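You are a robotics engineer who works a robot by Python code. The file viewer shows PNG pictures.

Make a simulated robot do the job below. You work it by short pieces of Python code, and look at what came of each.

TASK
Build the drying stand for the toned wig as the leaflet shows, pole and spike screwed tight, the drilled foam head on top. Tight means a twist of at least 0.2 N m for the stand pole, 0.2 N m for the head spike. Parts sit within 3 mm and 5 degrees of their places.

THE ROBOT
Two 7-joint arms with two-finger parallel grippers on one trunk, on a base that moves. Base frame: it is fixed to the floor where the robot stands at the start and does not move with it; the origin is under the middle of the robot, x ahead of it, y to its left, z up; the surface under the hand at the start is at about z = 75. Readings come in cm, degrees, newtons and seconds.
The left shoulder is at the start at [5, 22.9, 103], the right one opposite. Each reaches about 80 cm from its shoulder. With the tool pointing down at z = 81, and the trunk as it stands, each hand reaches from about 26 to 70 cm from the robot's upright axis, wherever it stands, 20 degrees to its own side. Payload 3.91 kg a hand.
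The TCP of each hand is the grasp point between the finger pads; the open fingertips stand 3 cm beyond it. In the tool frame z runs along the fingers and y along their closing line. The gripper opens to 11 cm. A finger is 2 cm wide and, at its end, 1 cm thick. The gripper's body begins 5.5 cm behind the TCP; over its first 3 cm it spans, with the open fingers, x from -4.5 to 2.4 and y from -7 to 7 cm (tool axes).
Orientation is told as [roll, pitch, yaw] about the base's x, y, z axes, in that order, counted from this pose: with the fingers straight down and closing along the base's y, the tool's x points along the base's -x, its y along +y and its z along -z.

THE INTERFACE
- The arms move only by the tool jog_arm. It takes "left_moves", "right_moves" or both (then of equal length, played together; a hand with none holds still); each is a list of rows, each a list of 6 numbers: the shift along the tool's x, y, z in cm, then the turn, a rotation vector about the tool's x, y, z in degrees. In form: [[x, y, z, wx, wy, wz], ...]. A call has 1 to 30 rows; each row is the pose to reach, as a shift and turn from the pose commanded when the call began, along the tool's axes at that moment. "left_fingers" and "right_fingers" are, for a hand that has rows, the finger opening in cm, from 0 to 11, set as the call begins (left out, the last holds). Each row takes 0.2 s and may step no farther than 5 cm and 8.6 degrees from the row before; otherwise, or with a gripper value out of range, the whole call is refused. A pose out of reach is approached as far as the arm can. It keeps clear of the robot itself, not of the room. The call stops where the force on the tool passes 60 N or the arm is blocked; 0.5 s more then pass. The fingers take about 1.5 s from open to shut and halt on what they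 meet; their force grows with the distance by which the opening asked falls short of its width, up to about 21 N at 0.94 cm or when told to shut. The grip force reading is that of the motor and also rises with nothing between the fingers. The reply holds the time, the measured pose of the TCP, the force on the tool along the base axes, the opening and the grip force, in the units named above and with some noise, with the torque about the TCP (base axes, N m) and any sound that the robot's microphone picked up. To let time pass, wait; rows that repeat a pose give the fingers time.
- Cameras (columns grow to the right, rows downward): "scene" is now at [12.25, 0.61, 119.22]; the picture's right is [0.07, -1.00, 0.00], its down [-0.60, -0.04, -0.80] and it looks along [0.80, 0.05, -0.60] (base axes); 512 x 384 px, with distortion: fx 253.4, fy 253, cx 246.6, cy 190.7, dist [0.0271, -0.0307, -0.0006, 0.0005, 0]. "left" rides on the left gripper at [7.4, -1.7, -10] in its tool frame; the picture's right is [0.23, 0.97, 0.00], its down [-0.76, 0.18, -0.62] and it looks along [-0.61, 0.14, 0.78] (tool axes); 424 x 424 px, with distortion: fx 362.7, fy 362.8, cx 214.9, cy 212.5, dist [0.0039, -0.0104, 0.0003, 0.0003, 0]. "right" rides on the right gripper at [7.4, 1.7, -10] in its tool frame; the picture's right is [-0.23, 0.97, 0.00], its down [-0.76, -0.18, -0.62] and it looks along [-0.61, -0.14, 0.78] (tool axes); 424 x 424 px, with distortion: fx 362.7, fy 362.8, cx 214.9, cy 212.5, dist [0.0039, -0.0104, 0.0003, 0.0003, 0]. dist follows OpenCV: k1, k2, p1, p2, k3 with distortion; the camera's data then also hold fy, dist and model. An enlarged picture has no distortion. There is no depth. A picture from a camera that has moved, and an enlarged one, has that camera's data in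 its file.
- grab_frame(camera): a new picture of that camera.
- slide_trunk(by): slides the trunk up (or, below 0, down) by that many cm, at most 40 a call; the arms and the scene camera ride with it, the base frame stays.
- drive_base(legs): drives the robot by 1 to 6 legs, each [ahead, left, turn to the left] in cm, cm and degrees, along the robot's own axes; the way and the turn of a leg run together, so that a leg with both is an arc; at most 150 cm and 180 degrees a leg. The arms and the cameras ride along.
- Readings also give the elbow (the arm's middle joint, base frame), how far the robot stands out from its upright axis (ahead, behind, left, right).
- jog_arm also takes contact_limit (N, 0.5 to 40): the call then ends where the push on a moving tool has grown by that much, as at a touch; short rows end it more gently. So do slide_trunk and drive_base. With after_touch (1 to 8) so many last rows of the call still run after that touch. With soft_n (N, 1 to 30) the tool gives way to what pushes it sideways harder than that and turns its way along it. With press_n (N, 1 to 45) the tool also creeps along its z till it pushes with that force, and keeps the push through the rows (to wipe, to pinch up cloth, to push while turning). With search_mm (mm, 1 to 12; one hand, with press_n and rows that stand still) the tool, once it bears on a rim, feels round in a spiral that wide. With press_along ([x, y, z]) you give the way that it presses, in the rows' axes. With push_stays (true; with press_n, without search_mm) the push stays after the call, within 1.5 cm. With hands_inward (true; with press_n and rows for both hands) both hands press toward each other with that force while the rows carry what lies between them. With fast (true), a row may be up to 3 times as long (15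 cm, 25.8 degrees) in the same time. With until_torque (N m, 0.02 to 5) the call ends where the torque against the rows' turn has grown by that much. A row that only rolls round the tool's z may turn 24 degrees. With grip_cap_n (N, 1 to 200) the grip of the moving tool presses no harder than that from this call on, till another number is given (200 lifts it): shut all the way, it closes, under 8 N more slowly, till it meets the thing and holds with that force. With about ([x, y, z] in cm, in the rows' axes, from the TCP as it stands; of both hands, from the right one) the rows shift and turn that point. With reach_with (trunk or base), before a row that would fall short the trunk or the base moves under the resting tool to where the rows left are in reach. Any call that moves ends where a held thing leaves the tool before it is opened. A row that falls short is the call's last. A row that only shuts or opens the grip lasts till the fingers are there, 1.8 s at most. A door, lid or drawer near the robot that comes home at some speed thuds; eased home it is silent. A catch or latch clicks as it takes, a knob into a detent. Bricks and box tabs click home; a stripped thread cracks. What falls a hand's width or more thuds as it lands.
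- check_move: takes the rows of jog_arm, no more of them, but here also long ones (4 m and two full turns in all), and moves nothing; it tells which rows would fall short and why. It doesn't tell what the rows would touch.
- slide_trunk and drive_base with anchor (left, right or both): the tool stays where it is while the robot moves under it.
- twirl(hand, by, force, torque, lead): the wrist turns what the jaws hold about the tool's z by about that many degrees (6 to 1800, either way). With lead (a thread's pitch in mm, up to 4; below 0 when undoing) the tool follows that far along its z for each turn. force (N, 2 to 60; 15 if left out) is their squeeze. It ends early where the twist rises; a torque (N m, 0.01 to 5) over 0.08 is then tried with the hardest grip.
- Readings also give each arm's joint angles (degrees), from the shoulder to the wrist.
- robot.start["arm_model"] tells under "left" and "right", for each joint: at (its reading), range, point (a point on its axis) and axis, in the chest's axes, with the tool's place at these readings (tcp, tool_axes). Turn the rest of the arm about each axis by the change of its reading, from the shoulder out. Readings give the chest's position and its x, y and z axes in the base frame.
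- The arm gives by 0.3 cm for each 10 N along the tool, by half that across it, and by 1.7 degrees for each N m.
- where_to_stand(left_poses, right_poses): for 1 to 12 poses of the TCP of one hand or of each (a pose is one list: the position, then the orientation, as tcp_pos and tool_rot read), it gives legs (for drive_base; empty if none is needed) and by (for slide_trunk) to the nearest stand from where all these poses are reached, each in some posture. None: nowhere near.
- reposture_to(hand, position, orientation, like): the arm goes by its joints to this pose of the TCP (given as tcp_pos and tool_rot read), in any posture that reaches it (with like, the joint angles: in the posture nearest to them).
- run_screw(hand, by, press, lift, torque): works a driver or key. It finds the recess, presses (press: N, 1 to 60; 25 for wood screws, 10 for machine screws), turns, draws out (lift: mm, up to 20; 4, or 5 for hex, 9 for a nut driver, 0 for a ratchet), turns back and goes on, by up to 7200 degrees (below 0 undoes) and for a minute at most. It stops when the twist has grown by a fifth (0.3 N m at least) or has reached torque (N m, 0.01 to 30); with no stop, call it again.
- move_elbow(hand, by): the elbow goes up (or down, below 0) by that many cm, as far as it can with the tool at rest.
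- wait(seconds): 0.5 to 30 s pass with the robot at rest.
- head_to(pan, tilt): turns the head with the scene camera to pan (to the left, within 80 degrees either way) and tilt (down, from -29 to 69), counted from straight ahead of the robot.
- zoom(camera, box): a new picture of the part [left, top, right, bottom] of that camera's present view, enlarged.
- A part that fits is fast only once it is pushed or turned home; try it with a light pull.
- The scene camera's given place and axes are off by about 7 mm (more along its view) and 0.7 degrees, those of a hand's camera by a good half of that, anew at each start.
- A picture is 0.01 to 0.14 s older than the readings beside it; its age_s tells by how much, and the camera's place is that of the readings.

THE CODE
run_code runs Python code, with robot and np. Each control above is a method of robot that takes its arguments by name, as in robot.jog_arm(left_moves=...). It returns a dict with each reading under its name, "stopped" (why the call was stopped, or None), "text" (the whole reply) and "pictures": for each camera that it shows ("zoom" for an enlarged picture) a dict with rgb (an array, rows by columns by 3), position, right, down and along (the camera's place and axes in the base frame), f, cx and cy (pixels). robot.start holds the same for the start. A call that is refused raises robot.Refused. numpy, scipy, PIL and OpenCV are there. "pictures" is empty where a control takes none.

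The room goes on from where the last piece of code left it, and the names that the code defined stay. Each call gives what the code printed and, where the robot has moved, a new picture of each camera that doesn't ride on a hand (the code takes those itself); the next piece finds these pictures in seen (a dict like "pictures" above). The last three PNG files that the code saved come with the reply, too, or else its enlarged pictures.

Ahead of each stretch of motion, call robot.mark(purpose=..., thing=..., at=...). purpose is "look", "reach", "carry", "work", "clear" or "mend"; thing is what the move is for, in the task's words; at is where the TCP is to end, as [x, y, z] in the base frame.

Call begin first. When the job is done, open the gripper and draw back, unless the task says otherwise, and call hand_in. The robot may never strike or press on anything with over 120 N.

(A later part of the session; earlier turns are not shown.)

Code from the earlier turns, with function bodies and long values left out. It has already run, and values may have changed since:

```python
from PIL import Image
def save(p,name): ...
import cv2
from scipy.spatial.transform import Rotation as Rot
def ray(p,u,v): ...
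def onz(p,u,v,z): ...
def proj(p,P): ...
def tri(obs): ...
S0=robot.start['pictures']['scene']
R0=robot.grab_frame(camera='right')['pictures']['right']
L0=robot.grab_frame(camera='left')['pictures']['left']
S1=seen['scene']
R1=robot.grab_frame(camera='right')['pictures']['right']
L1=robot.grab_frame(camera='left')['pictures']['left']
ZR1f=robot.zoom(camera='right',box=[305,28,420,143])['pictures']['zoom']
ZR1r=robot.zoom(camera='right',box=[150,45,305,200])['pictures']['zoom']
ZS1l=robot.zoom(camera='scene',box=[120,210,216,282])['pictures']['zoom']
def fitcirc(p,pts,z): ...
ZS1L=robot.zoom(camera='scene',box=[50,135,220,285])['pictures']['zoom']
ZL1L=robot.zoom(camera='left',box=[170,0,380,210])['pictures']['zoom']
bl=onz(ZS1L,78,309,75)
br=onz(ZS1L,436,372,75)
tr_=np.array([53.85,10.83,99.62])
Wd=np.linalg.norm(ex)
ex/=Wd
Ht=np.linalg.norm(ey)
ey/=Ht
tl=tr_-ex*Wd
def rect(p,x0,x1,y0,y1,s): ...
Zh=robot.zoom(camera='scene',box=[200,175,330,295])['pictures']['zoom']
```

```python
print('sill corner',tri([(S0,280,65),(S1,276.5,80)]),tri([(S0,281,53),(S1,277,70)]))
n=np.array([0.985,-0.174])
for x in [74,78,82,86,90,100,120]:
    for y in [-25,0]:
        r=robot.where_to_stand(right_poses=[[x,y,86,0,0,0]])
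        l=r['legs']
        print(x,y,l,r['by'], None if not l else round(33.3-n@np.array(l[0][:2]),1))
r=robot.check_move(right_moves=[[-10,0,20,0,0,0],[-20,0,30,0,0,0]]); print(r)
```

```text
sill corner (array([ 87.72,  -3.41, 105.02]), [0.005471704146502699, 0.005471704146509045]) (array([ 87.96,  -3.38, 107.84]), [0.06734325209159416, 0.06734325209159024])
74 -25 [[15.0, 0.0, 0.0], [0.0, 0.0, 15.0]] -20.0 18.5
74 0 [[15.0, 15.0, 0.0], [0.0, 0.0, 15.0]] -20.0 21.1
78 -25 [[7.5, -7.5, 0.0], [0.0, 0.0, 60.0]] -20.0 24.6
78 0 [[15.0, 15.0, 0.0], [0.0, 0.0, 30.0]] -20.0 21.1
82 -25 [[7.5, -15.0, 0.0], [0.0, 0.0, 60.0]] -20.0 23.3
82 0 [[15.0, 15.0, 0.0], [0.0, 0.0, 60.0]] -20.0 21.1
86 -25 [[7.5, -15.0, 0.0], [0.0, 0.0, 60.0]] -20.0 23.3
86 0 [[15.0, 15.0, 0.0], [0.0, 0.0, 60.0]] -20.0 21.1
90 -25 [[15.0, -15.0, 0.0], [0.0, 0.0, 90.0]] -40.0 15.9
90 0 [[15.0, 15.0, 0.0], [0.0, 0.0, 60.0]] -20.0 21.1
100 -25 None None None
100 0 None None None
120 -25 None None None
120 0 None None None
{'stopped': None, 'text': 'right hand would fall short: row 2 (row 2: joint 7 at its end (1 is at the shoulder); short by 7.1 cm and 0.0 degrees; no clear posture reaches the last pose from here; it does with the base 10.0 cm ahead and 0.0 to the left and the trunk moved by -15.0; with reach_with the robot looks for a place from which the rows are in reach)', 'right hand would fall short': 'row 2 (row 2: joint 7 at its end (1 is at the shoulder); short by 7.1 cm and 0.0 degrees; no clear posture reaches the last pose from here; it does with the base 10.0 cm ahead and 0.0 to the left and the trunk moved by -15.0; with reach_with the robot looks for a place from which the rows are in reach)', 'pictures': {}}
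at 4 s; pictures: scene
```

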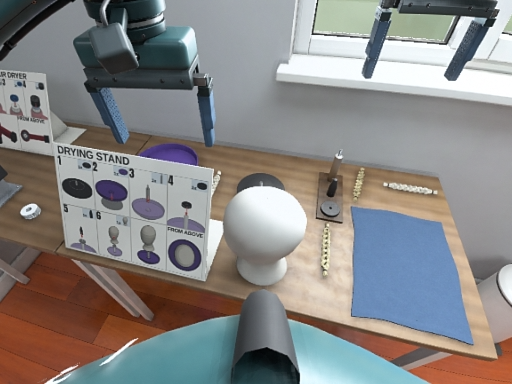

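```python
from scipy.optimize import least_squares
AM=robot.start['arm_model']
R_DOWN=np.array([[-1,0,0],[0,1,0],[0,0,-1.]])  # columns: tool axes in base
def Rtool(rpy): return Rot.from_euler('xyz',rpy,degrees=True).as_matrix()@R_DOWN
def rpy_of(R): return Rot.from_matrix(R@R_DOWN.T).as_euler('xyz',degrees=True)
def fk(h,q,chest=(0,0,0),heading=0):
    m=AM[h]; Rm=np.eye(3); t=np.zeros(3); pts=[]
    for i in range(7):
        a=np.array(m['axis'][i]); a/=np.linalg.norm(a); p=np.array(m['point'][i])
        pts.append(Rm@p+t)
        Ri=Rot.from_rotvec(a*np.radians(q[i]-m['at'][i])).as_matrix()
        t=Rm@(p-Ri@p)+t; Rm=Rm@Ri
    tcp=Rm@np.array(m['tcp'])+t; R=Rm@np.array(m['tool_axes']).T
    H=Rot.from_euler('z',heading,degrees=True).as_matrix(); c=np.array(chest,float)
    return H@tcp+c,H@R,np.array(pts)@H.T+c
def ik(h,pos,R,chest,heading=0,q0=None,elbow_z=None,w=0.01):
    m=AM[h]; q0=np.array(m['at'] if q0 is None else q0,float); rg=np.array(m['range'])
    q0=np.clip(q0,rg[:,0]+.5,rg[:,1]-.5)
    def f(q):
        p,Rq,pts=fk(h,q,chest,heading)
        e=list(p-pos)+list(np.degrees(Rot.from_matrix(Rq@R.T).as_rotvec())*0.5)
        e+=list(w*(q-q0)*0.1)
        if elbow_z is not None: e.append(0.1*(pts[3][2]-elbow_z))
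        return e
    s=least_squares(f,q0,bounds=(rg[:,0],rg[:,1]))
    p,Rq,pts=fk(h,s.x,chest,heading)
    return s.x,np.linalg.norm(p-pos),pts
r=robot.start
print(fk('left',r['left_joint angles'],r['chest position'])[0],fk('right',r['right_joint angles'],r['chest position'])[0])
def segdist(a,b,c,d):
    t=np.linspace(0,1,60)[:,None]; A=a+(b-a)*t; B=c+(d-c)*t
    return np.min(np.linalg.norm(A[:,None]-B[None],axis=2))
LT=(tr_,tr_+np.array([7,39.7,0]))
HC=np.array([43.8,-1.5,92.5])
def clr(pts,tcp):
    segs=[(pts[1],pts[3]),(pts[3],pts[5]),(pts[5],np.array(tcp,float))]
    return [round(min(segdist(a,b,*LT) for a,b in segs),1),round(min(segdist(a,b,HC,HC) for a,b in segs)-9.5,1)]
for base in [(15,0,0),(16,3,0),(18,8,0),(17,8,-5)]:
  for cz in [108,115,122]:
    ch=(base[0],base[1],cz)
    print(base,cz)
    for h,nm,pos,rpy in [('left','tray25',(79.5,35,78.3),(0,-25,0)),('left','tray0',(79.5,35,78.3),(0,0,0)),('left','foot25',(70.3,0,81),(0,-25,-20)),('right','pole',(76.6,-25,86),(0,0,0)),('right','foot',(70.3,0,88),(0,0,20)),('right','disc',(63,-22.5,78.5),(0,0,0))]:
        q,e,pts=ik(h,np.array(pos,float),Rtool(rpy),ch,base[2])
        print('  ',nm,np.round(q),round(e,1),pts[3],clr(pts,pos))
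```

```text
[np.float64(19.7), np.float64(14.4)]
   disc [  74.   46.  -87.   95. -102.   82. -131.] 0.0 [ 42.19 -43.75 101.89] [np.float64(34.6), np.float64(19.0)]
(15, 0, 0) 115
   tray25 [  66.   38.  -83.   53. -109.   49. -160.] 0.0 [ 43.46  40.59 104.92] [np.float64(0.3), np.float64(29.7)]
   tray0 [  74.   25.  -94.   30.  -90.   69. -172.] 2.4 [ 47.78  34.28 107.  ] [np.float64(4.0), np.float64(27.1)]
   foot25 [  71.   14.  -93.   77. -127.   62. -128.] 0.0 [ 48.79  28.55 104.79] [np.float64(2.1), np.float64(10.4)]
   pole [  78.   25.  -86.   47.  -97.   82. -158.] 0.0 [ 48.33 -34.29 109.3 ] [np.float64(41.7), np.float64(25.2)]
   foot [  80.    3.  -88.   56.  -99.   85. -147.] 0.0 [ 50.61 -22.55 109.72] [np.float64(19.7), np.float64(15.4)]
   disc [  68.   43.  -90.   89. -106.   75. -132.] 0.0 [ 42.29 -42.57 105.98] [np.float64(34.6), np.float64(19.0)]
(15, 0, 0) 122
   tray25 [  61.   30.  -83.   37. -104.   40. -169.] 0.0 [ 44.41  36.6  108.52] [np.float64(2.0), np.float64(30.5)]
   tray0 [  68.   22.  -96.   26.  -90.   61. -172.] 3.8 [ 47.21  32.9  110.84] [np.float64(6.0), np.float64(28.9)]
   foot25 [  65.   11.  -97.   68. -130.   54. -128.] 0.0 [ 47.8   26.65 108.66] [np.float64(3.7), np.float64(10.3)]
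   pole [  72.   20.  -87.   37.  -98.   75. -163.] 0.0 [ 48.42 -31.69 113.05] [np.float64(41.1), np.float64(26.5)]
   foot [  74.    0.  -91.   48. -102.   79. -150.] 0.0 [ 49.77 -21.03 113.34] [np.float64(19.7), np.float64(16.1)]
   disc [  62.   38.  -92.   79. -109.   67. -135.] 0.0 [ 42.44 -40.62 109.86] [np.float64(34.6), np.float64(19.0)]
(16, 3, 0) 108
   tray25 [  72.   43.  -82.   68. -112.   58. -151.] 0.0 [ 43.86  45.67 100.8 ] [np.float64(1.7), np.float64(29.3)]
   tray0 [  80.   24.  -92.   32.  -90.   79. -172.] 0.3 [ 49.64  36.82 102.93] [np.float64(1.6), np.float64(26.8)]
   foot25 [  77.   12.  -90.   82. -122.   70. -125.] 0.0 [ 50.98  30.26 101.1 ] [np.float64(0.4), np.float64(10.5)]
   pole [  84.   32.  -84.   55.  -96.   90. -157.] 0.0 [ 48.16 -34.75 105.45] [np.float64(41.6), np.float64(21.2)]
   foot [  86.   11.  -85.   67.  -95.   92. -144.] 0.0 [ 51.77 -23.65 105.95] [np.float64(19.7), np.float64(14.8)]
   disc [  74.   51.  -88.   97. -101.   81. -133.] 0.0 [ 41.3  -42.73 102.37] [np.float64(34.6), np.float64(19.0)]
(16, 3, 0) 115
   tray25 [  66.   39.  -85.   60. -113.   50. -152.] 0.0 [ 44.33  43.81 104.99] [np.float64(0.3), np.float64(31.8)]
   tray0 [  74.   22.  -93.   29.  -90.   71. -172.] 1.2 [ 49.26  35.76 106.68] [np.float64(4.0), np.float64(28.6)]
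   foot25 [  71.   10.  -94.   76. -127.   63. -125.] 0.0 [ 50.15  29.24 104.8 ] [np.float64(2.4), np.float64(10.5)]
   pole [  78.   30.  -86.   51.  -97.   82. -159.] 0.0 [ 48.19 -33.81 109.34] [np.float64(41.5), np.float64(23.9)]
   foot [  80.   10.  -88.   64.  -99.   86. -145.] 0.0 [ 51.39 -23.24 109.52] [np.float64(19.7), np.float64(15.8)]
   disc [  68.   48.  -91.   91. -106.   73. -134.] 0.0 [ 41.6  -41.57 106.56] [np.float64(34.6), np.float64(19.0)]
(16, 3, 0) 122
   tray25 [  61.   32.  -86.   46. -110.   41. -158.] 0.0 [ 45.04  40.47 108.76] [np.float64(2.1), np.float64(33.4)]
   tray0 [  68.   20.  -95.   25.  -90.   63. -172.] 2.7 [ 48.58  34.38 110.49] [np.float64(6.1), np.float64(30.2)]
   foot25 [  65.    6.  -98.   66. -131.   55. -125.] 0.0 [ 48.99  27.38 108.61] [np.float64(3.9), np.float64(10.5)]
   pole [  72.   26.  -87.   42.  -98.   75. -163.] 0.0 [ 48.4  -31.53 113.12] [np.float64(41.0), np.float64(26.0)]
   foot [  74.    7.  -91.   58. -102.   79. -148.] 0.0 [ 50.71 -21.95 113.18] [np.float64(19.7), np.float64(16.5)]
   disc [  61.   43.  -93.   82. -109.   66. -137.] 0.0 [ 41.99 -39.67 110.44] [np.float64(34.6), np.float64(19.0)]
(18, 8, 0) 108
   tray25 [  72.   42.  -84.   77. -118.   61. -140.] 0.0 [ 46.11  50.32 100.65] [np.float64(1.6), np.float64(32.0)]
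   tray0 [  76.   27.  -83.   46.  -99.   82. -160.] 0.0 [ 50.85  43.06 101.56] [np.float64(0.8), np.float64(31.0)]
   foot25 [  78.    4.  -92.   79. -123.   71. -120.] 0.0 [ 53.34  31.13 101.33] [np.float64(0.8), np.float64(10.7)]
   pole [  84.   40.  -84.   61.  -95.   89. -160.] 0.0 [ 47.76 -33.48 105.45] [np.float64(39.8), np.float64(18.0)]
   foot [  85.   21.  -84.   79.  -95.   93. -142.] 0.0 [ 52.53 -24.21 105.59] [np.float64(19.7), np.float64(14.3)]
   disc [  74.   60.  -89.  101. -100.   79. -138.] 0.0 [ 39.76 -40.64 103.37] [np.float64(34.6), np.float64(19.0)]
(18, 8, 0) 115
   tray25 [  66.   39.  -87.   70. -120.   52. -140.] 0.0 [ 46.39  48.67 104.89] [np.float64(0.5), np.float64(34.9)]
   tray0 [  71.   21.  -84.   35. -100.   75. -166.] 0.0 [ 51.05  40.26 105.47] [np.float64(3.5), np.float64(32.2)]
   foot25 [  71.    2.  -96.   73. -128.   64. -120.] 0.0 [ 52.36  30.16 104.88] [np.float64(2.9), np.float64(10.7)]
   pole [  77.   39.  -85.   57.  -97.   82. -161.] 0.0 [ 47.88 -32.66 109.51] [np.float64(41.1), np.float64(21.3)]
   foot [  79.   20.  -88.   77. -100.   86. -143.] 0.0 [ 52.19 -23.88 109.31] [np.float64(19.7), np.float64(16.1)]
   disc [  68.   56.  -92.   95. -105.   71. -139.] 0.0 [ 40.46 -39.55 107.75] [np.float64(34.6), np.float64(19.0)]
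(18, 8, 0) 122
   tray25 [  61.   33.  -90.   58. -120.   43. -142.] 0.0 [ 46.83  45.89 108.88] [np.float64(2.4), np.float64(35.7)]
   tray0 [  67.   14.  -94.   21.  -90.   65. -172.] 0.8 [ 51.08  36.33 109.88] [np.float64(6.4), np.float64(32.3)]
   foot25 [  65.   -1. -100.   63. -132.   56. -121.] 0.0 [ 50.91  28.36 108.59] [np.float64(4.3), np.float64(10.7)]
   pole [  71.   34.  -86.   49.  -97.   74. -165.] 0.0 [ 48.3  -30.72 113.37] [np.float64(40.7), np.float64(24.4)]
   foot [  73.   18.  -91.   72. -104.   79. -145.] 0.0 [ 51.68 -22.81 113.09] [np.float64(19.7), np.float64(17.0)]
   disc [  61.   51.  -93.   85. -108.   63. -141.] 0.0 [ 41.3  -37.76 111.64] [np.float64(34.6), np.float64(19.0)]
(17, 8, -5) 108
   tray25 [  71.   49.  -83.   80. -118.   61. -138.] 0.0 [ 46.42  50.69 101.01] [np.float64(1.5), np.float64(31.1)]
   tray0 [  75.   35.  -82.   51.  -99.   82. -159.] 0.0 [ 51.14  44.01 101.56] [np.float64(0.8), np.float64(30.6)]
   foot25 [  77.   11.  -91.   82. -124.   72. -118.] 0.0 [ 54.27  31.44 101.18] [np.float64(0.8), np.float64(10.7)]
   pole [  85.   28.  -84.   47.  -95.   89. -166.] 0.0 [ 47.02 -30.35 105.63] [np.float64(39.7), np.float64(18.2)]
   foot [  86.   12.  -85.   69.  -95.   92. -148.] 0.0 [ 50.16 -22.3  105.91] [np.float64(19.7), np.float64(13.7)]
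   disc [  75.   50.  -88.   93. -100.   81. -141.] 0.0 [ 38.66 -39.44 102.44] [np.float64(34.6), np.float64(19.0)]
(17, 8, -5) 115
   tray25 [  65.   45.  -86.   73. -120.   52. -138.] 0.0 [ 46.8   49.11 105.33] [np.float64(0.7), np.float64(34.2)]
   tray0 [  70.   30.  -83.   42.  -99.   75. -163.] 0.0 [ 51.34  41.61 105.51] [np.float64(3.5), np.float64(32.3)]
   foot25 [  71.    9.  -95.   76. -129.   65. -118.] 0.0 [ 53.32  30.52 104.81] [np.float64(3.0), np.float64(10.7)]
   pole [  79.   25.  -86.   42.  -97.   82. -168.] 0.0 [ 47.16 -29.21 109.42] [np.float64(39.5), np.float64(20.7)]
   foot [  80.   11.  -88.   67.  -99.   86. -149.] 0.0 [ 49.83 -21.87 109.51] [np.float64(19.7), np.float64(14.9)]
   disc [  68.   47.  -90.   87. -104.   73. -143.] 0.0 [ 39.09 -38.27 106.64] [np.float64(34.6), np.float64(19.0)]
(17, 8, -5) 122
   tray25 [  60.   39.  -88.   61. -121.   43. -139.] 0.0 [ 47.33  46.46 109.31] [np.float64(2.6), np.float64(35.9)]
   tray0 [  66.   20.  -91.   22.  -90.   65. -172.] 0.2 [ 51.86  36.64 109.82] [np.float64(6.6), np.float64(32.4)]
   foot25 [  65.    5.  -98.   66. -133.   57. -118.] 0.0 [ 51.95  28.82 108.57] [np.float64(4.6), np.float64(10.7)]
   pole [  75.   21.  -94.   33.  -90.   72. -172.] 0.2 [ 47.69 -26.76 113.97] [np.float64(38.7), np.float64(23.1)]
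   foot [  74.    9.  -91.   61. -103.   79. -152.] 0.0 [ 49.29 -20.59 113.18] [np.float64(19.7), np.float64(15.8)]
   disc [  62.   42.  -92.   78. -107.   65. -145.] 0.0 [ 39.69 -36.33 110.51] [np.float64(34.6), np.float64(19.0)]
at 4 s; pictures: none, as the robot has not moved
```

```python
def Rz(a): return Rot.from_euler('z',a,degrees=True).as_matrix()
for base in [(19,18,40),(17,17,45)]:
  for cz in [113,118]:
    ch=(base[0],base[1],cz)
    print(base,cz)
    for h,nm,pos,rpy in [('right','tray',(79.5,35,78.3),(0,0,20)),('right','foot',(70.3,0,81),(0,0,0)),('right','foot hi',(70.3,0,99),(0,0,0)),('right','pole',(76.6,-25,86),(0,0,-20)),('right','disc',(63,-22.5,78.5),(0,0,-20))]:
        q,e,pts=ik(h,np.array(pos,float),Rtool(rpy),ch,base[2])
        print('  ',nm,np.round(q),round(e,1),pts[3],np.array(clr(pts,pos)))
st=robot.wait if False else None
tcp=np.array([50.94,-20.82,126.0]); Rt=Rtool([0,0,0])
ZA=robot.zoom(camera='right',box=[40,160,120,240])['pictures']['zoom']
ZB=robot.zoom(camera='right',box=[335,100,415,180])['pictures']['zoom']
def overlay(p,P,name,s=2,col=(255,0,0)):
    im=cv2.resize(p['rgb'],None,fx=s,fy=s,interpolation=cv2.INTER_CUBIC).copy()
    for u,v in proj(p,P):
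        if abs(u)<5000 and abs(v)<5000: cv2.circle(im,(int(round((u+.5)*s-.5)),int(round((v+.5)*s-.5))),2,col,-1)
    Image.fromarray(im).save(name)
C=np.array([[x,y,3] for x in (-1,1) for y in (-6.515,-5.515,5.515,6.515)])
overlay(ZA,tcp+C@Rt.T,'a.png'); overlay(ZB,tcp+C@Rt.T,'b.png')
print(ZA['position'],ZA['f'],ZA['cx'],ZA['cy'],ZB['cx'],ZB['cy'])
```

```text
(19, 18, 40) 113
   tray [  72.   33.  -87.   61. -100.   77. -131.] 0.0 [ 67.03   8.62 104.55] [9.3 9.8]
   foot [  80.  100. -107.  117. -101.   65. -121.] 0.0 [ 54.75 -22.2  113.01] [19.7 11.1]
   foot hi [  98.  105.  -87.  121.  -86.  101. -123.] 0.0 [ 52.51 -23.54 112.24] [19.7 11. ]
   pole [  95.  116. -107.   81.  -90.   78. -155.] 0.0 [ 47.23 -25.8  111.37] [22.3 11.1]
   disc [  92.  135. -120.  107. -100.   63. -145.] 0.0 [ 36.8  -27.34 111.43] [22.3 11.7]
(19, 18, 40) 118
   tray [  67.   29.  -88.   53. -101.   71. -134.] 0.0 [ 65.99  10.06 107.27] [11.7 13.6]
   foot [  73.   94. -110.  112. -104.   55. -118.] 0.0 [ 57.01 -20.54 117.48] [19.7 15.9]
   foot hi [  94.  106.  -93.  122.  -91.   91. -124.] 0.0 [ 51.98 -23.83 117.45] [19.7 16.1]
   pole [  93.  112. -116.   77.  -86.   67. -155.] 0.0 [ 48.85 -25.23 116.56] [25.6 16. ]
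   disc [  91.  128. -130.  101. -100.   51. -143.] 0.0 [ 40.14 -27.24 116.45] [25.6 16.3]
(17, 17, 45) 113
   tray [  71.   38.  -86.   60.  -99.   76. -133.] 0.0 [ 66.34   9.06 104.88] [ 9. 10.]
   foot [  82.  105. -109.  115. -100.   65. -123.] 0.0 [ 53.94 -21.51 113.18] [19.7 11.2]
   foot hi [ 100.  110.  -87.  119.  -87.  102. -125.] 0.0 [ 51.77 -22.8  111.65] [19.7 10.9]
   pole [  98.  119. -107.   77.  -91.   79. -156.] 0.0 [ 47.07 -24.85 110.65] [22.7 10.9]
   disc [  94.  139. -119.  104. -100.   65. -147.] 0.0 [ 36.29 -26.63 110.66] [22.7 11.8]
(17, 17, 45) 118
   tray [  67.   34.  -87.   52.  -99.   71. -136.] 0.0 [ 65.32  10.56 107.58] [11.6 13.8]
   foot [  75.   99. -113.  110. -102.   54. -121.] 0.0 [ 56.41 -19.69 117.98] [19.7 16.1]
   foot hi [  95.  111.  -94.  120.  -91.   92. -126.] 0.0 [ 51.15 -23.15 117.01] [19.7 16. ]
   pole [  97.  116. -117.   74.  -87.   69. -157.] 0.0 [ 48.46 -24.31 115.55] [25.9 15.7]
   disc [  94.  133. -130.   99. -100.   54. -146.] 0.0 [ 39.23 -26.51 115.47] [25.9 16.2]
[ 43.41 -19.18 136.11] 1922.6 927.1 278.2 -636.3 596.1
at 4 s; pictures: a.png, b.png
```

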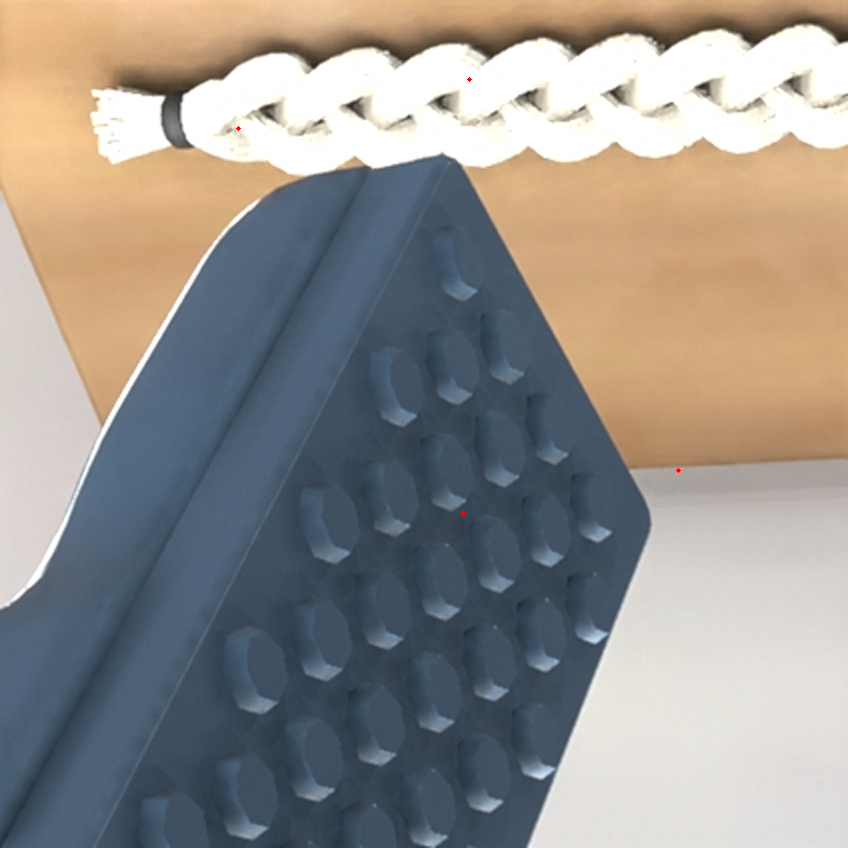

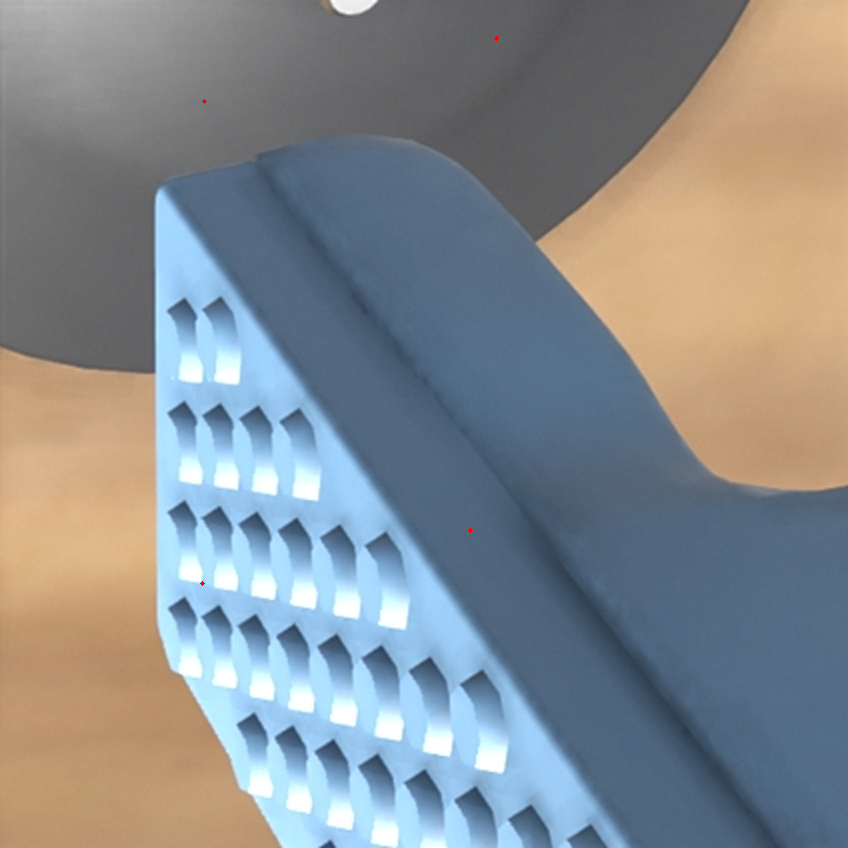

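```python
r=robot.where_to_stand(right_poses=[[79.5,35,78.3,0,0,20],[70.3,0,81,0,0,0],[70.3,0,100,0,0,0],[76.6,-25,86,0,0,-20],[63,-22.5,78.5,0,0,-20]]); print(r['text'])
r=robot.where_to_stand(right_poses=[[79.5,35,78.3,0,0,20]]); print(r['text'])
r=robot.where_to_stand(right_poses=[[82,30,78.3,0,0,20]]); print(r['text'])
r=robot.where_to_stand(right_poses=[[86,35,78.3,0,0,20]]); print(r['text'])
for nm,p,t in [('R0',R0,[50.97,-20.84,104.03]),('R1',R1,tcp),('ZA',ZA,tcp),('ZB',ZB,tcp),('ZR1r',ZR1r,tcp),('L0',L0,[39.38,13.46,99.51]),('L1',L1,[39.32,13.54,121.53])]:
    print(nm,p['position']-np.array(t),[list(p[k]) for k in ('right','down','along')])
```

```text
legs: [[15.0, 15.0, 0.0], [0.0, 0.0, 60.0]]
by: -20.0
legs: [[15.0, 22.5, 0.0], [0.0, 0.0, 60.0]]
by: -20.0
legs: [[15.0, 22.5, 0.0], [0.0, 0.0, 60.0]]
by: -20.0
legs: [[15.0, 37.5, 0.0], [0.0, 0.0, 60.0]]
by: -30.0
R0 [-7.51  1.57 10.18] [[np.float64(0.228), np.float64(0.9736), np.float64(0.001)], [np.float64(0.7623), np.float64(-0.1792), np.float64(0.6219)], [np.float64(0.6057), np.float64(-0.141), np.float64(-0.783)]]
R1 [-7.53  1.64 10.11] [[np.float64(0.2291), np.float64(0.9734), np.float64(0.0016)], [np.float64(0.7618), np.float64(-0.1803), np.float64(0.6223)], [np.float64(0.6061), np.float64(-0.1414), np.float64(-0.7828)]]
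ZA [-7.53  1.64 10.11] [[np.float64(0.2291), np.float64(0.9734), np.float64(0.0016)], [np.float64(0.7618), np.float64(-0.1803), np.float64(0.6223)], [np.float64(0.6061), np.float64(-0.1414), np.float64(-0.7828)]]
ZB [-7.53  1.64 10.11] [[np.float64(0.2291), np.float64(0.9734), np.float64(0.0016)], [np.float64(0.7618), np.float64(-0.1803), np.float64(0.6223)], [np.float64(0.6061), np.float64(-0.1414), np.float64(-0.7828)]]
ZR1r [-7.53  1.64 10.11] [[np.float64(0.2291), np.float64(0.9734), np.float64(0.0016)], [np.float64(0.7618), np.float64(-0.1803), np.float64(0.6223)], [np.float64(0.6061), np.float64(-0.1414), np.float64(-0.7828)]]
L0 [-7.36 -1.78  9.97] [[np.float64(-0.2266), np.float64(0.974), np.float64(0.0009)], [np.float64(0.7611), np.float64(0.1765), np.float64(0.6242)], [np.float64(0.6079), np.float64(0.1421), np.float64(-0.7813)]]
L1 [-7.19 -1.92 10.12] [[np.float64(-0.2271), np.float64(0.9739), np.float64(-0.0019)], [np.float64(0.7612), np.float64(0.1787), np.float64(0.6234)], [np.float64(0.6075), np.float64(0.1401), np.float64(-0.7819)]]
at 4 s; pictures: scene
```

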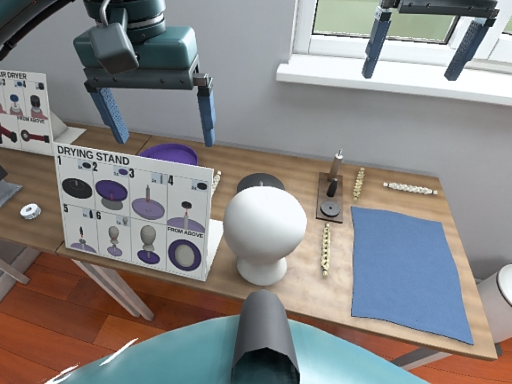

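```python
from scipy.interpolate import CubicSpline, PchipInterpolator
from scipy.spatial.transform import Slerp
ST={}
def upd(r):
    ST.update({k:v for k,v in r.items() if k not in('pictures',)}); return r
def pose(h='right'):
    return np.array(ST[h+'_tcp_pos'],float),Rtool(ST[h+'_tool_rot'])
def show(r,h='right'):
    upd(r)
    keys=['stopped','time_s']+[h+k for k in ['_tcp_pos','_tool_rot','_ft_force','_ft_torque','_grip_width','_finger_force','_joint angles','_elbow']]+['chest position','robot x, y, heading']
    print({k:r.get(k) for k in keys})
    known=set(robot.start.keys())
    ex={k:v for k,v in r.items() if k not in known}
    if ex: print('EXTRA',ex)
def plan(wps,h='right',vmax=3.5,wmax=7.0,start=None,nmin=2):
    """wps: list of (pos,R or rpy or None). smooth path, eased"""
    p0,R0_=pose(h) if start is None else start
    P=[p0];Rs=[R0_]
    for p,R in wps:
        P.append(np.array(p,float))
        Rs.append(Rs[-1] if R is None else (Rtool(R) if np.ndim(R)==1 else R))
    P=np.array(P)
    rv=np.array([Rot.from_matrix(R0_.T@R).as_rotvec() for R in Rs])
    d=[max(np.linalg.norm(P[i+1]-P[i])/vmax,np.degrees(np.linalg.norm(rv[i+1]-rv[i]))/wmax,1e-3) for i in range(len(P)-1)]
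    s=np.r_[0,np.cumsum(d)]
    fp=PchipInterpolator(s,P); fr=PchipInterpolator(s,rv)
    ss=np.linspace(0,s[-1],400)
    dl=np.maximum(np.linalg.norm(np.diff(fp(ss),axis=0),axis=1)/vmax,np.degrees(np.linalg.norm(np.diff(fr(ss),axis=0),axis=1))/wmax)+1e-9
    L=np.r_[0,np.cumsum(dl)]
    n=int(max(nmin,np.ceil(L[-1]+2)))
    w=np.minimum(1,np.minimum((np.arange(n)+1)/2.5,(n-np.arange(n))/2.5))
    u=np.cumsum(w)/w.sum()*L[-1]
    sk=np.interp(u,L,ss)
    rows=[list(R0_.T@(fp(t)-p0))+list(np.degrees(fr(t))) for t in sk]
    return [[float(round(x,3)) for x in r] for r in rows]
def go(wps,h='right',fingers=None,vmax=3.5,wmax=7.0,hold=0,nmin=2,**kw):
    rows=plan(wps,h,vmax,wmax,nmin=nmin)
    rows+= [rows[-1]]*hold
    assert len(rows)<=30,len(rows)
    a={h+'_moves':rows}
    if fingers is not None: a[h+'_fingers']=fingers
    r=robot.jog_arm(**a,**kw); show(r,h); return r
def chk(wps,h='right',**kw):
    rows=plan(wps,h,**kw); print(len(rows),robot.check_move(**{h+'_moves':rows})['text'])
PICS={}
def snap(name,cam='right',box=None):
    p=(robot.grab_frame(camera=cam)['pictures'][cam] if box is None else robot.zoom(camera=cam,box=[float(b) for b in box])['pictures']['zoom'])
    p=dict(p); p['cam']=cam
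    if cam!='scene': p['tcp'],p['Rt']=pose(cam)
    PICS[name]=p; return p
robot.mark(purpose='reach',thing='purple tray',at=[79.5,35,78.5])
show(robot.slide_trunk(by=-7))
chk([([59,-11,104],[0,0,10])])
go([([59,-11,104],[0,0,10])])
p=snap('R2'); save(p,'a.png')
```

```text
{'stopped': None, 'time_s': 5.9, 'right_tcp_pos': [50.93, -20.77, 119.04], 'right_tool_rot': [0.0, 0.0, 0.0], 'right_ft_force': [-1.3, 0.2, 0.5], 'right_ft_torque': [-0.01, -0.03, 0.0], 'right_grip_width': 11.03, 'right_finger_force': 0.0, 'right_joint angles': [104.0, 34.5, -74.6, 77.3, -83.1, 115.1, -134.0], 'right_elbow': [30.62, -38.94, 124.92], 'chest position': [-0.08, 0.07, 118.16], 'robot x, y, heading': [0.2, 0.36, 0.3]}
8 every row is in reach
{'stopped': None, 'time_s': 7.8, 'right_tcp_pos': [59.07, -11.07, 103.79], 'right_tool_rot': [0.0, 0.2, 9.9], 'right_ft_force': [0.0, -0.1, 0.1], 'right_ft_torque': [0.01, -0.03, -0.02], 'right_grip_width': 11.03, 'right_finger_force': 0.0, 'right_joint angles': [95.2, 15.5, -90.9, 56.5, -86.0, 93.4, -148.8], 'right_elbow': [35.31, -28.94, 120.78], 'chest position': [0.06, 0.03, 118.25], 'robot x, y, heading': [0.2, 0.36, 0.3]}
EXTRA {"right joints allow a turn about the tool's z of": [320.0, -20.0]}
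at 8 s; pictures: scene, a.png
```

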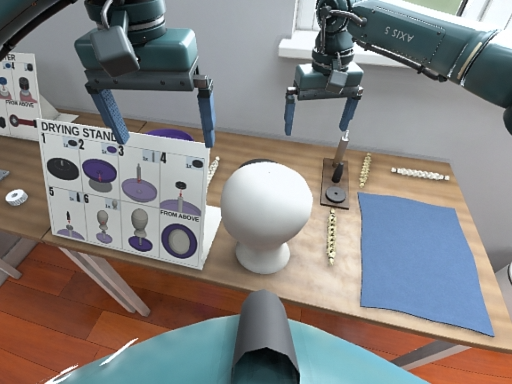

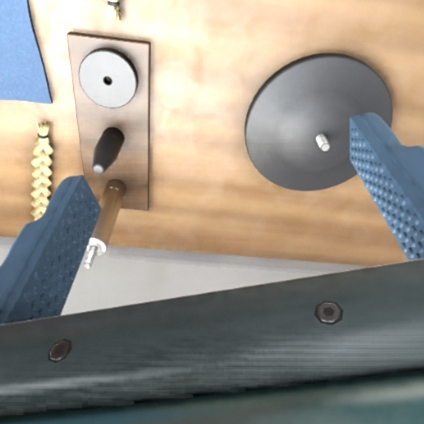

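```python
S2=dict(seen['scene'])
save(snap('R2f',box=[240,45,400,205]),'a.png')
save(snap('R2d',box=[55,25,175,145]),'b.png')
save(snap('R2p',box=[45,150,170,275]),'c.png')
snap('S2h','scene',[200,150,330,285]); snap('L2','left')
print(PICS['R2']['position']-PICS['R2']['tcp'])
```

```text
[-7.62  0.46 10.29]
at 8 s; pictures: a.png, b.png, c.png
```

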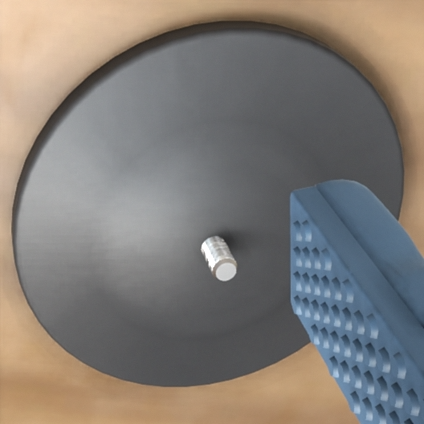

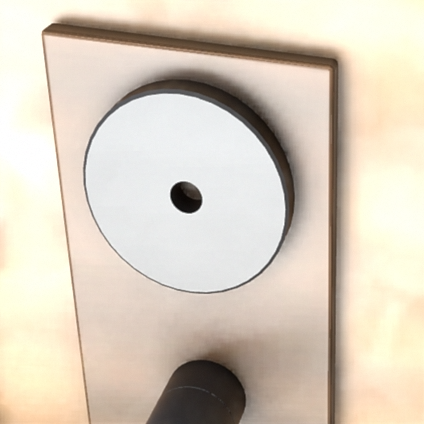

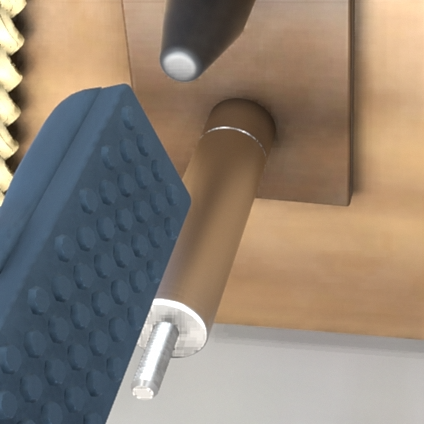

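```python
r=robot.drive_base(legs=[[10.9,4.9,22.5]],anchor='right'); show(r); print(r['text'])
```

```text
{'stopped': None, 'time_s': 11.7, 'right_tcp_pos': [59.1, -10.79, 103.95], 'right_tool_rot': [0.0, 0.1, 10.2], 'right_ft_force': [-0.1, -0.5, 0.9], 'right_ft_torque': [-0.01, -0.03, 0.0], 'right_grip_width': 11.03, 'right_finger_force': 0.1, 'right_joint angles': [98.9, 76.0, -90.5, 114.3, -84.6, 96.6, -128.8], 'right_elbow': [42.9, -35.99, 119.22], 'chest position': [9.55, 6.84, 117.83], 'robot x, y, heading': [9.75, 6.79, 22.8]}
time_s: 11.7
left_tcp_pos: [40.84, 34.57, 114.53]
left_tool_rot: [0.0, -0.1, 22.7]
left_ft_force: [-0.4, 0.2, 0.3]
left_ft_torque: [0.0, -0.03, 0.0]
left_grip_width: 11.0
left_finger_force: 0.0
left_joint angles: [94.6, 35.5, -65.7, 108.3, -77.1, 114.2, -103.6]
left_elbow: [23.42, 55.09, 120.94]
right_tcp_pos: [59.1, -10.79, 103.95]
right_tool_rot: [0.0, 0.1, 10.2]
right_ft_force: [-0.1, -0.5, 0.9]
right_ft_torque: [-0.01, -0.03, 0.0]
right_grip_width: 11.03
right_finger_force: 0.1
right_joint angles: [98.9, 76.0, -90.5, 114.3, -84.6, 96.6, -128.8]
right_elbow: [42.9, -35.99, 119.22]
trunk travel left (down, up): [-39.9, 10.4]
robot x, y, heading: [9.75, 6.79, 22.8]
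stands out: [43.9, 29.5, 46.2, 58.7]
chest position: [9.55, 6.84, 117.83]
chest axes: [[0.9229, 0.3851, 0.0001], [-0.3851, 0.9229, 0.0001], [-0.0001, -0.0002, 1.0]]
head pan, tilt: [3.8, 48.0]
at 12 s; pictures: scene
```

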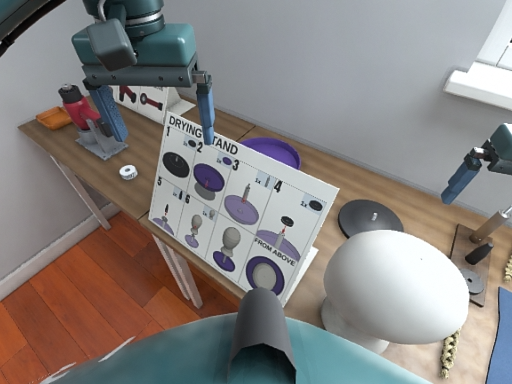

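```python
S3=dict(seen['scene'])
snap('R3f',box=[240,45,400,205]); snap('R3d',box=[55,25,175,145]); snap('S3h','scene',[305,215,485,365]); snap('L3','left')
snap('S3f','scene',[325,185,415,252])
r=robot.drive_base(legs=[[10.9,4.9,22.3]],anchor='right'); show(r); print(r['stands out'],r['left_tcp_pos'])
r=robot.head_to(pan=-40,tilt=50); upd(r)
save(PICS['R3f'],'a.png')
save(snap('R4f',box=[240,45,400,205]),'b.png')
```

```text
{'stopped': "stopped in leg 1: the robot was blocked (the scanner: something stands in the base's way); the commanded pose is now the measured one", 'time_s': 14.0, 'right_tcp_pos': [59.13, -10.83, 103.94], 'right_tool_rot': [0.0, 0.2, 10.3], 'right_ft_force': [0.0, 0.0, -0.4], 'right_ft_torque': [-0.01, 0.05, 0.02], 'right_grip_width': 11.03, 'right_finger_force': 0.1, 'right_joint angles': [98.9, 77.9, -90.3, 115.4, -84.6, 96.8, -129.1], 'right_elbow': [42.74, -35.86, 119.28], 'chest position': [9.86, 7.15, 117.89], 'robot x, y, heading': [9.66, 6.77, 23.1]}
EXTRA {'stops so far': 1, 'stopped in leg 1': "the robot was blocked (the scanner: something stands in the base's way); the commanded pose is now the measured one"}
[43.9, 29.5, 46.2, 59.0] [40.81, 35.13, 114.48]
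at 16 s; pictures: scene, a.png, b.png
```

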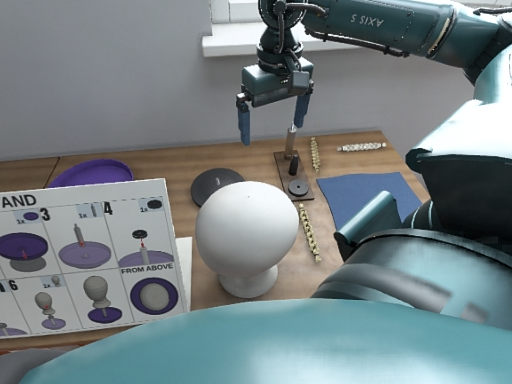

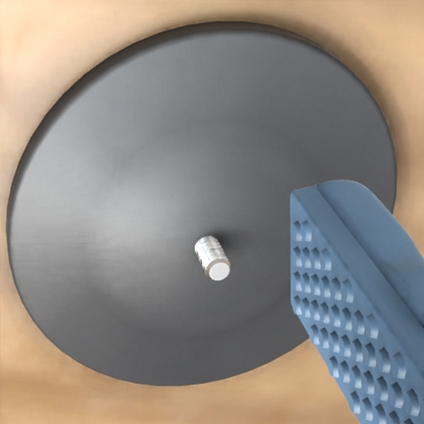

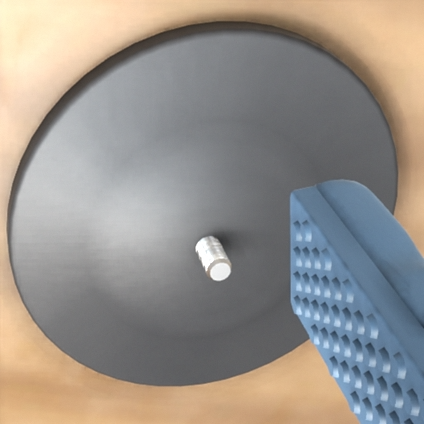

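```python
S4=dict(seen['scene'])
def wts(**kw):
    r=robot.where_to_stand(**kw)
    if r['legs'] is None: return None
    x,y,_=ST['chest position']; ax=ST['chest axes'][0]; hd=np.degrees(np.arctan2(ax[1],ax[0]))
    for l in r['legs']:
        d=Rz(hd)@np.array([l[0],l[1],0]); x+=d[0]; y+=d[1]; hd+=l[2]
    return (r['legs'],r['by'],'->',round(float(x),1),round(float(y),1),round(float(hd)),'edge',round(float(33.3-0.985*x+0.174*y),1),'leg',round(float(np.hypot(45.5-x,51.5-y)),1))
print(wts(right_poses=[[79.5,35,78.3,0,0,20]]))
print(wts(right_poses=[[79.5,35,78.3,0,0,20],[70.3,0,81,0,0,0]]))
print(wts(right_poses=[[79.5,35,78.3,0,-25,30]]))
print(wts(left_poses=[[79.5,35,78.3,0,0,0]]))
for P in [(76,0),(80,0),(84,0),(88,0),(80,15),(84,15),(88,15),(92,15),(76,-25),(82,-25),(88,-25)]:
    print(P,'R',wts(right_poses=[[P[0],P[1],84,0,0,0]]))
    print(P,'L',wts(left_poses=[[P[0],P[1],84,0,0,0]]))
Image.fromarray(S3['rgb']).resize((1024,768),Image.BICUBIC).save('a.png')
save(snap('L4','left'),'b.png')
```

```text
([[15.0, 22.5, 0.0], [0.0, 0.0, 15.0]], -20.0, '->', 14.7, 33.7, 38, 'edge', 24.7, 'leg', 35.5)
([[15.0, 22.5, 0.0], [0.0, 0.0, 15.0]], -20.0, '->', 14.7, 33.7, 38, 'edge', 24.7, 'leg', 35.5)
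([[15.0, 15.0, 0.0]], -10.0, '->', 17.7, 26.9, 23, 'edge', 20.5, 'leg', 37.1)
([[7.5, 7.5, 0.0], [0.0, 0.0, -60.0]], -10.0, '->', 13.8, 17.0, -37, 'edge', 22.7, 'leg', 46.9)
(76, 0) R ([[0.0, 0.0, 15.0]], -10.0, '->', 9.9, 7.2, 38, 'edge', 24.8, 'leg', 56.9)
(76, 0) L ([[0.0, -7.5, 0.0], [0.0, 0.0, -60.0]], -10.0, '->', 12.8, 0.3, -37, 'edge', 20.7, 'leg', 60.8)
(80, 0) R ([[7.5, 7.5, 0.0], [0.0, 0.0, 15.0]], -10.0, '->', 13.8, 17.0, 38, 'edge', 22.7, 'leg', 46.9)
(80, 0) L ([[0.0, 0.0, -90.0]], -10.0, '->', 9.9, 7.2, -67, 'edge', 24.8, 'leg', 56.9)
(84, 0) R ([[7.5, 0.0, 0.0], [0.0, 0.0, 30.0]], -30.0, '->', 16.7, 10.1, 53, 'edge', 18.6, 'leg', 50.4)
(84, 0) L ([[0.0, -7.5, 0.0], [0.0, 0.0, -90.0]], -30.0, '->', 12.8, 0.3, -67, 'edge', 20.7, 'leg', 60.8)
(88, 0) R ([[7.5, 0.0, 0.0], [0.0, 0.0, 30.0]], -30.0, '->', 16.7, 10.1, 53, 'edge', 18.6, 'leg', 50.4)
(88, 0) L ([[0.0, -7.5, 0.0], [0.0, 0.0, -90.0]], -30.0, '->', 12.8, 0.3, -67, 'edge', 20.7, 'leg', 60.8)
(80, 15) R ([[15.0, 15.0, 0.0]], -10.0, '->', 17.7, 26.9, 23, 'edge', 20.5, 'leg', 37.1)
(80, 15) L ([[0.0, -7.5, 0.0], [0.0, 0.0, -60.0]], -10.0, '->', 12.8, 0.3, -37, 'edge', 20.7, 'leg', 60.8)
(84, 15) R ([[7.5, 7.5, 0.0], [0.0, 0.0, 30.0]], -10.0, '->', 13.8, 17.0, 53, 'edge', 22.7, 'leg', 46.9)
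(84, 15) L ([[7.5, 7.5, 0.0], [0.0, 0.0, -90.0]], -10.0, '->', 13.8, 17.0, -67, 'edge', 22.7, 'leg', 46.9)
(88, 15) R ([[15.0, 15.0, 0.0], [0.0, 0.0, 60.0]], -10.0, '->', 17.7, 26.9, 83, 'edge', 20.5, 'leg', 37.1)
(88, 15) L ([[7.5, 7.5, 0.0], [0.0, 0.0, -90.0]], -10.0, '->', 13.8, 17.0, -67, 'edge', 22.7, 'leg', 46.9)
(92, 15) R ([[15.0, 7.5, 0.0], [0.0, 0.0, 60.0]], -30.0, '->', 20.7, 20.0, 83, 'edge', 16.4, 'leg', 40.1)
(92, 15) L ([[7.5, 7.5, 0.0], [0.0, 0.0, -90.0]], -10.0, '->', 13.8, 17.0, -67, 'edge', 22.7, 'leg', 46.9)
(76, -25) R ([[0.0, -7.5, 0.0]], -10.0, '->', 12.8, 0.3, 23, 'edge', 20.7, 'leg', 60.8)
(76, -25) L ([[-7.5, -15.0, 0.0], [0.0, 0.0, -90.0]], -10.0, '->', 8.9, -9.6, -67, 'edge', 22.9, 'leg', 71.2)
(82, -25) R ([[-7.5, -15.0, 0.0], [0.0, 0.0, 30.0]], -10.0, '->', 8.9, -9.6, 53, 'edge', 22.9, 'leg', 71.2)
(82, -25) L ([[-7.5, -15.0, 0.0], [0.0, 0.0, -90.0]], -10.0, '->', 8.9, -9.6, -67, 'edge', 22.9, 'leg', 71.2)
(88, -25) R ([[7.5, 0.0, 0.0], [0.0, 0.0, 30.0]], -30.0, '->', 16.7, 10.1, 53, 'edge', 18.6, 'leg', 50.4)
(88, -25) L None
at 16 s; pictures: scene, a.png, b.png
```

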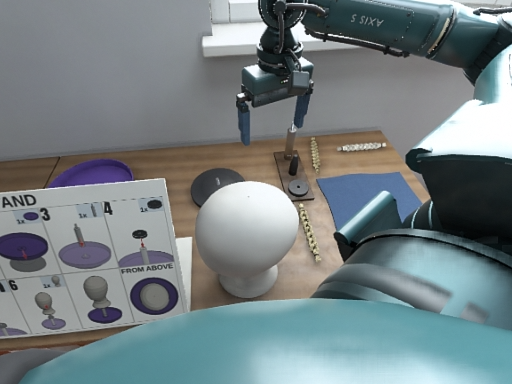

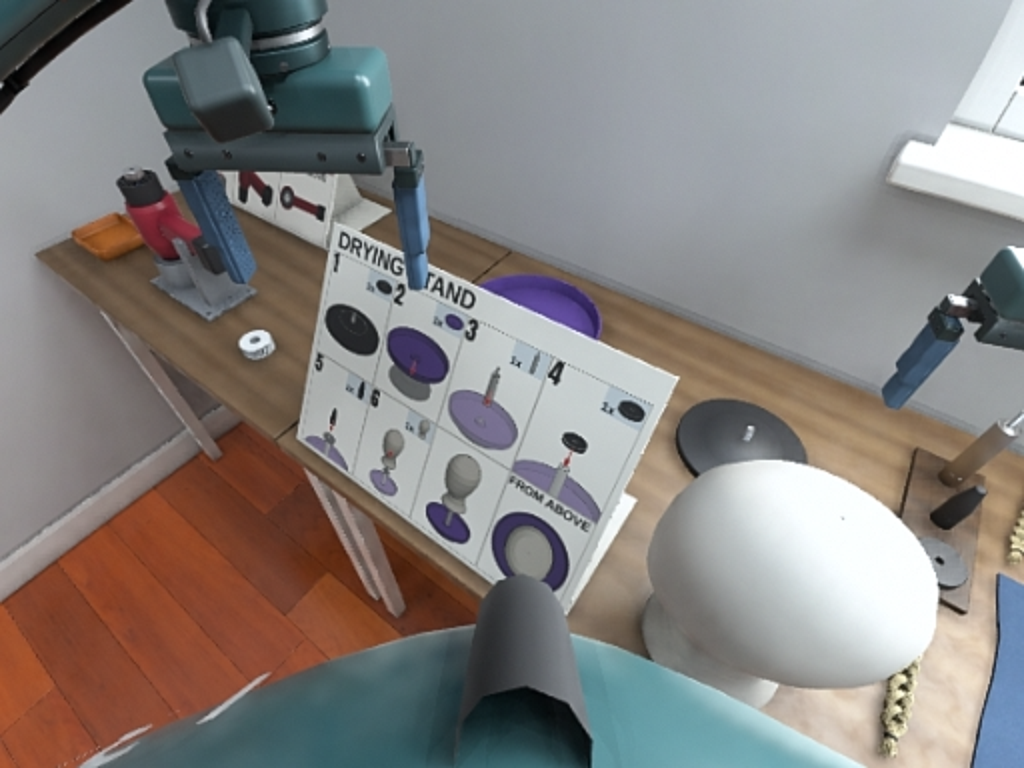

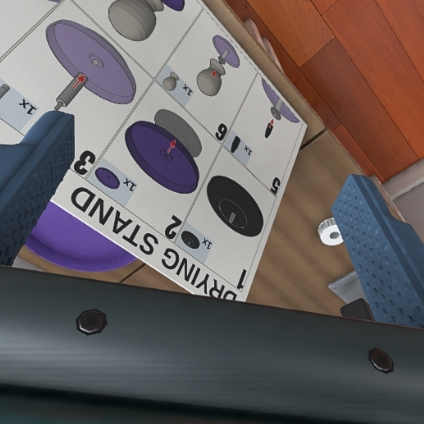

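```python
def blob_center(p,u,v,rad=14,thr=None,dark=False):
    g=p['rgb'].astype(float).mean(2); u0,v0=int(round(u)),int(round(v))
    sub=g[v0-rad:v0+rad+1,u0-rad:u0+rad+1]
    if dark: sub=255-sub
    c=sub[rad-2:rad+3,rad-2:rad+3].mean()
    t=c-(12 if thr is None else thr)
    m=(sub>t).astype(np.uint8); n_,lab=cv2.connectedComponents(m,connectivity=4); mm=lab==lab[rad,rad]
    ys,xs=np.nonzero(mm); return u0-rad+xs.mean(),v0-rad+ys.mean(),int(mm.sum())
for nm,uv in [('R2f',(226,271)),('R3f',(219.5,271)),('R4f',(221,271))]:
    p=PICS[nm]; c=blob_center(p,*uv); print(nm,c,onz(p,c[0],c[1],80),p['position'],p['position']-p['tcp'])
print(onz(ZR1f,233.5,261.5,80))
```

```text
R2f (np.float64(225.54615384615386), np.float64(271.1653846153846), 260) [70.21 -0.13 80.  ] [ 51.45 -10.61 114.08] [-7.62  0.46 10.29]
R3f (np.float64(218.7764705882353), np.float64(271.0156862745098), 255) [70.17 -0.15 80.  ] [ 51.33 -10.49 114.08] [-7.77  0.3  10.13]
R4f (np.float64(219.77821011673151), np.float64(271.1712062256809), 257) [70.16 -0.31 80.  ] [ 51.37 -10.7  114.05] [-7.76  0.14 10.11]
[70.08 -0.39 80.  ]
at 16 s; pictures: none, as the robot has not moved
```

```python
snap('S4h','scene',[185,165,315,305]); snap('R4d',box=[55,25,175,145])
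r=robot.drive_base(legs=[[7.5,7.5,0]]); show(r); print(r['stands out'],r['left_tcp_pos'])
```

```text
{'stopped': "stopped in leg 1: the robot was blocked (the scanner: something stands in the base's way); the commanded pose is now the measured one", 'time_s': 18.2, 'right_tcp_pos': [59.71, -9.27, 103.89], 'right_tool_rot': [0.0, 0.2, 10.3], 'right_ft_force': [-0.3, -0.2, -0.7], 'right_ft_torque': [0.01, -0.02, -0.01], 'right_grip_width': 11.03, 'right_finger_force': 0.1, 'right_joint angles': [98.9, 77.9, -90.3, 115.4, -84.6, 96.8, -129.1], 'right_elbow': [43.82, -34.42, 119.14], 'chest position': [10.53, 8.91, 117.92], 'robot x, y, heading': [10.58, 8.91, 23.2]}
EXTRA {'stops so far': 2, 'stopped in leg 1': "the robot was blocked (the scanner: something stands in the base's way); the commanded pose is now the measured one"}
[43.9, 29.5, 46.2, 59.0] [41.54, 36.87, 114.56]
at 18 s; pictures: scene, 106_zoom.png, 107_zoom.png
```

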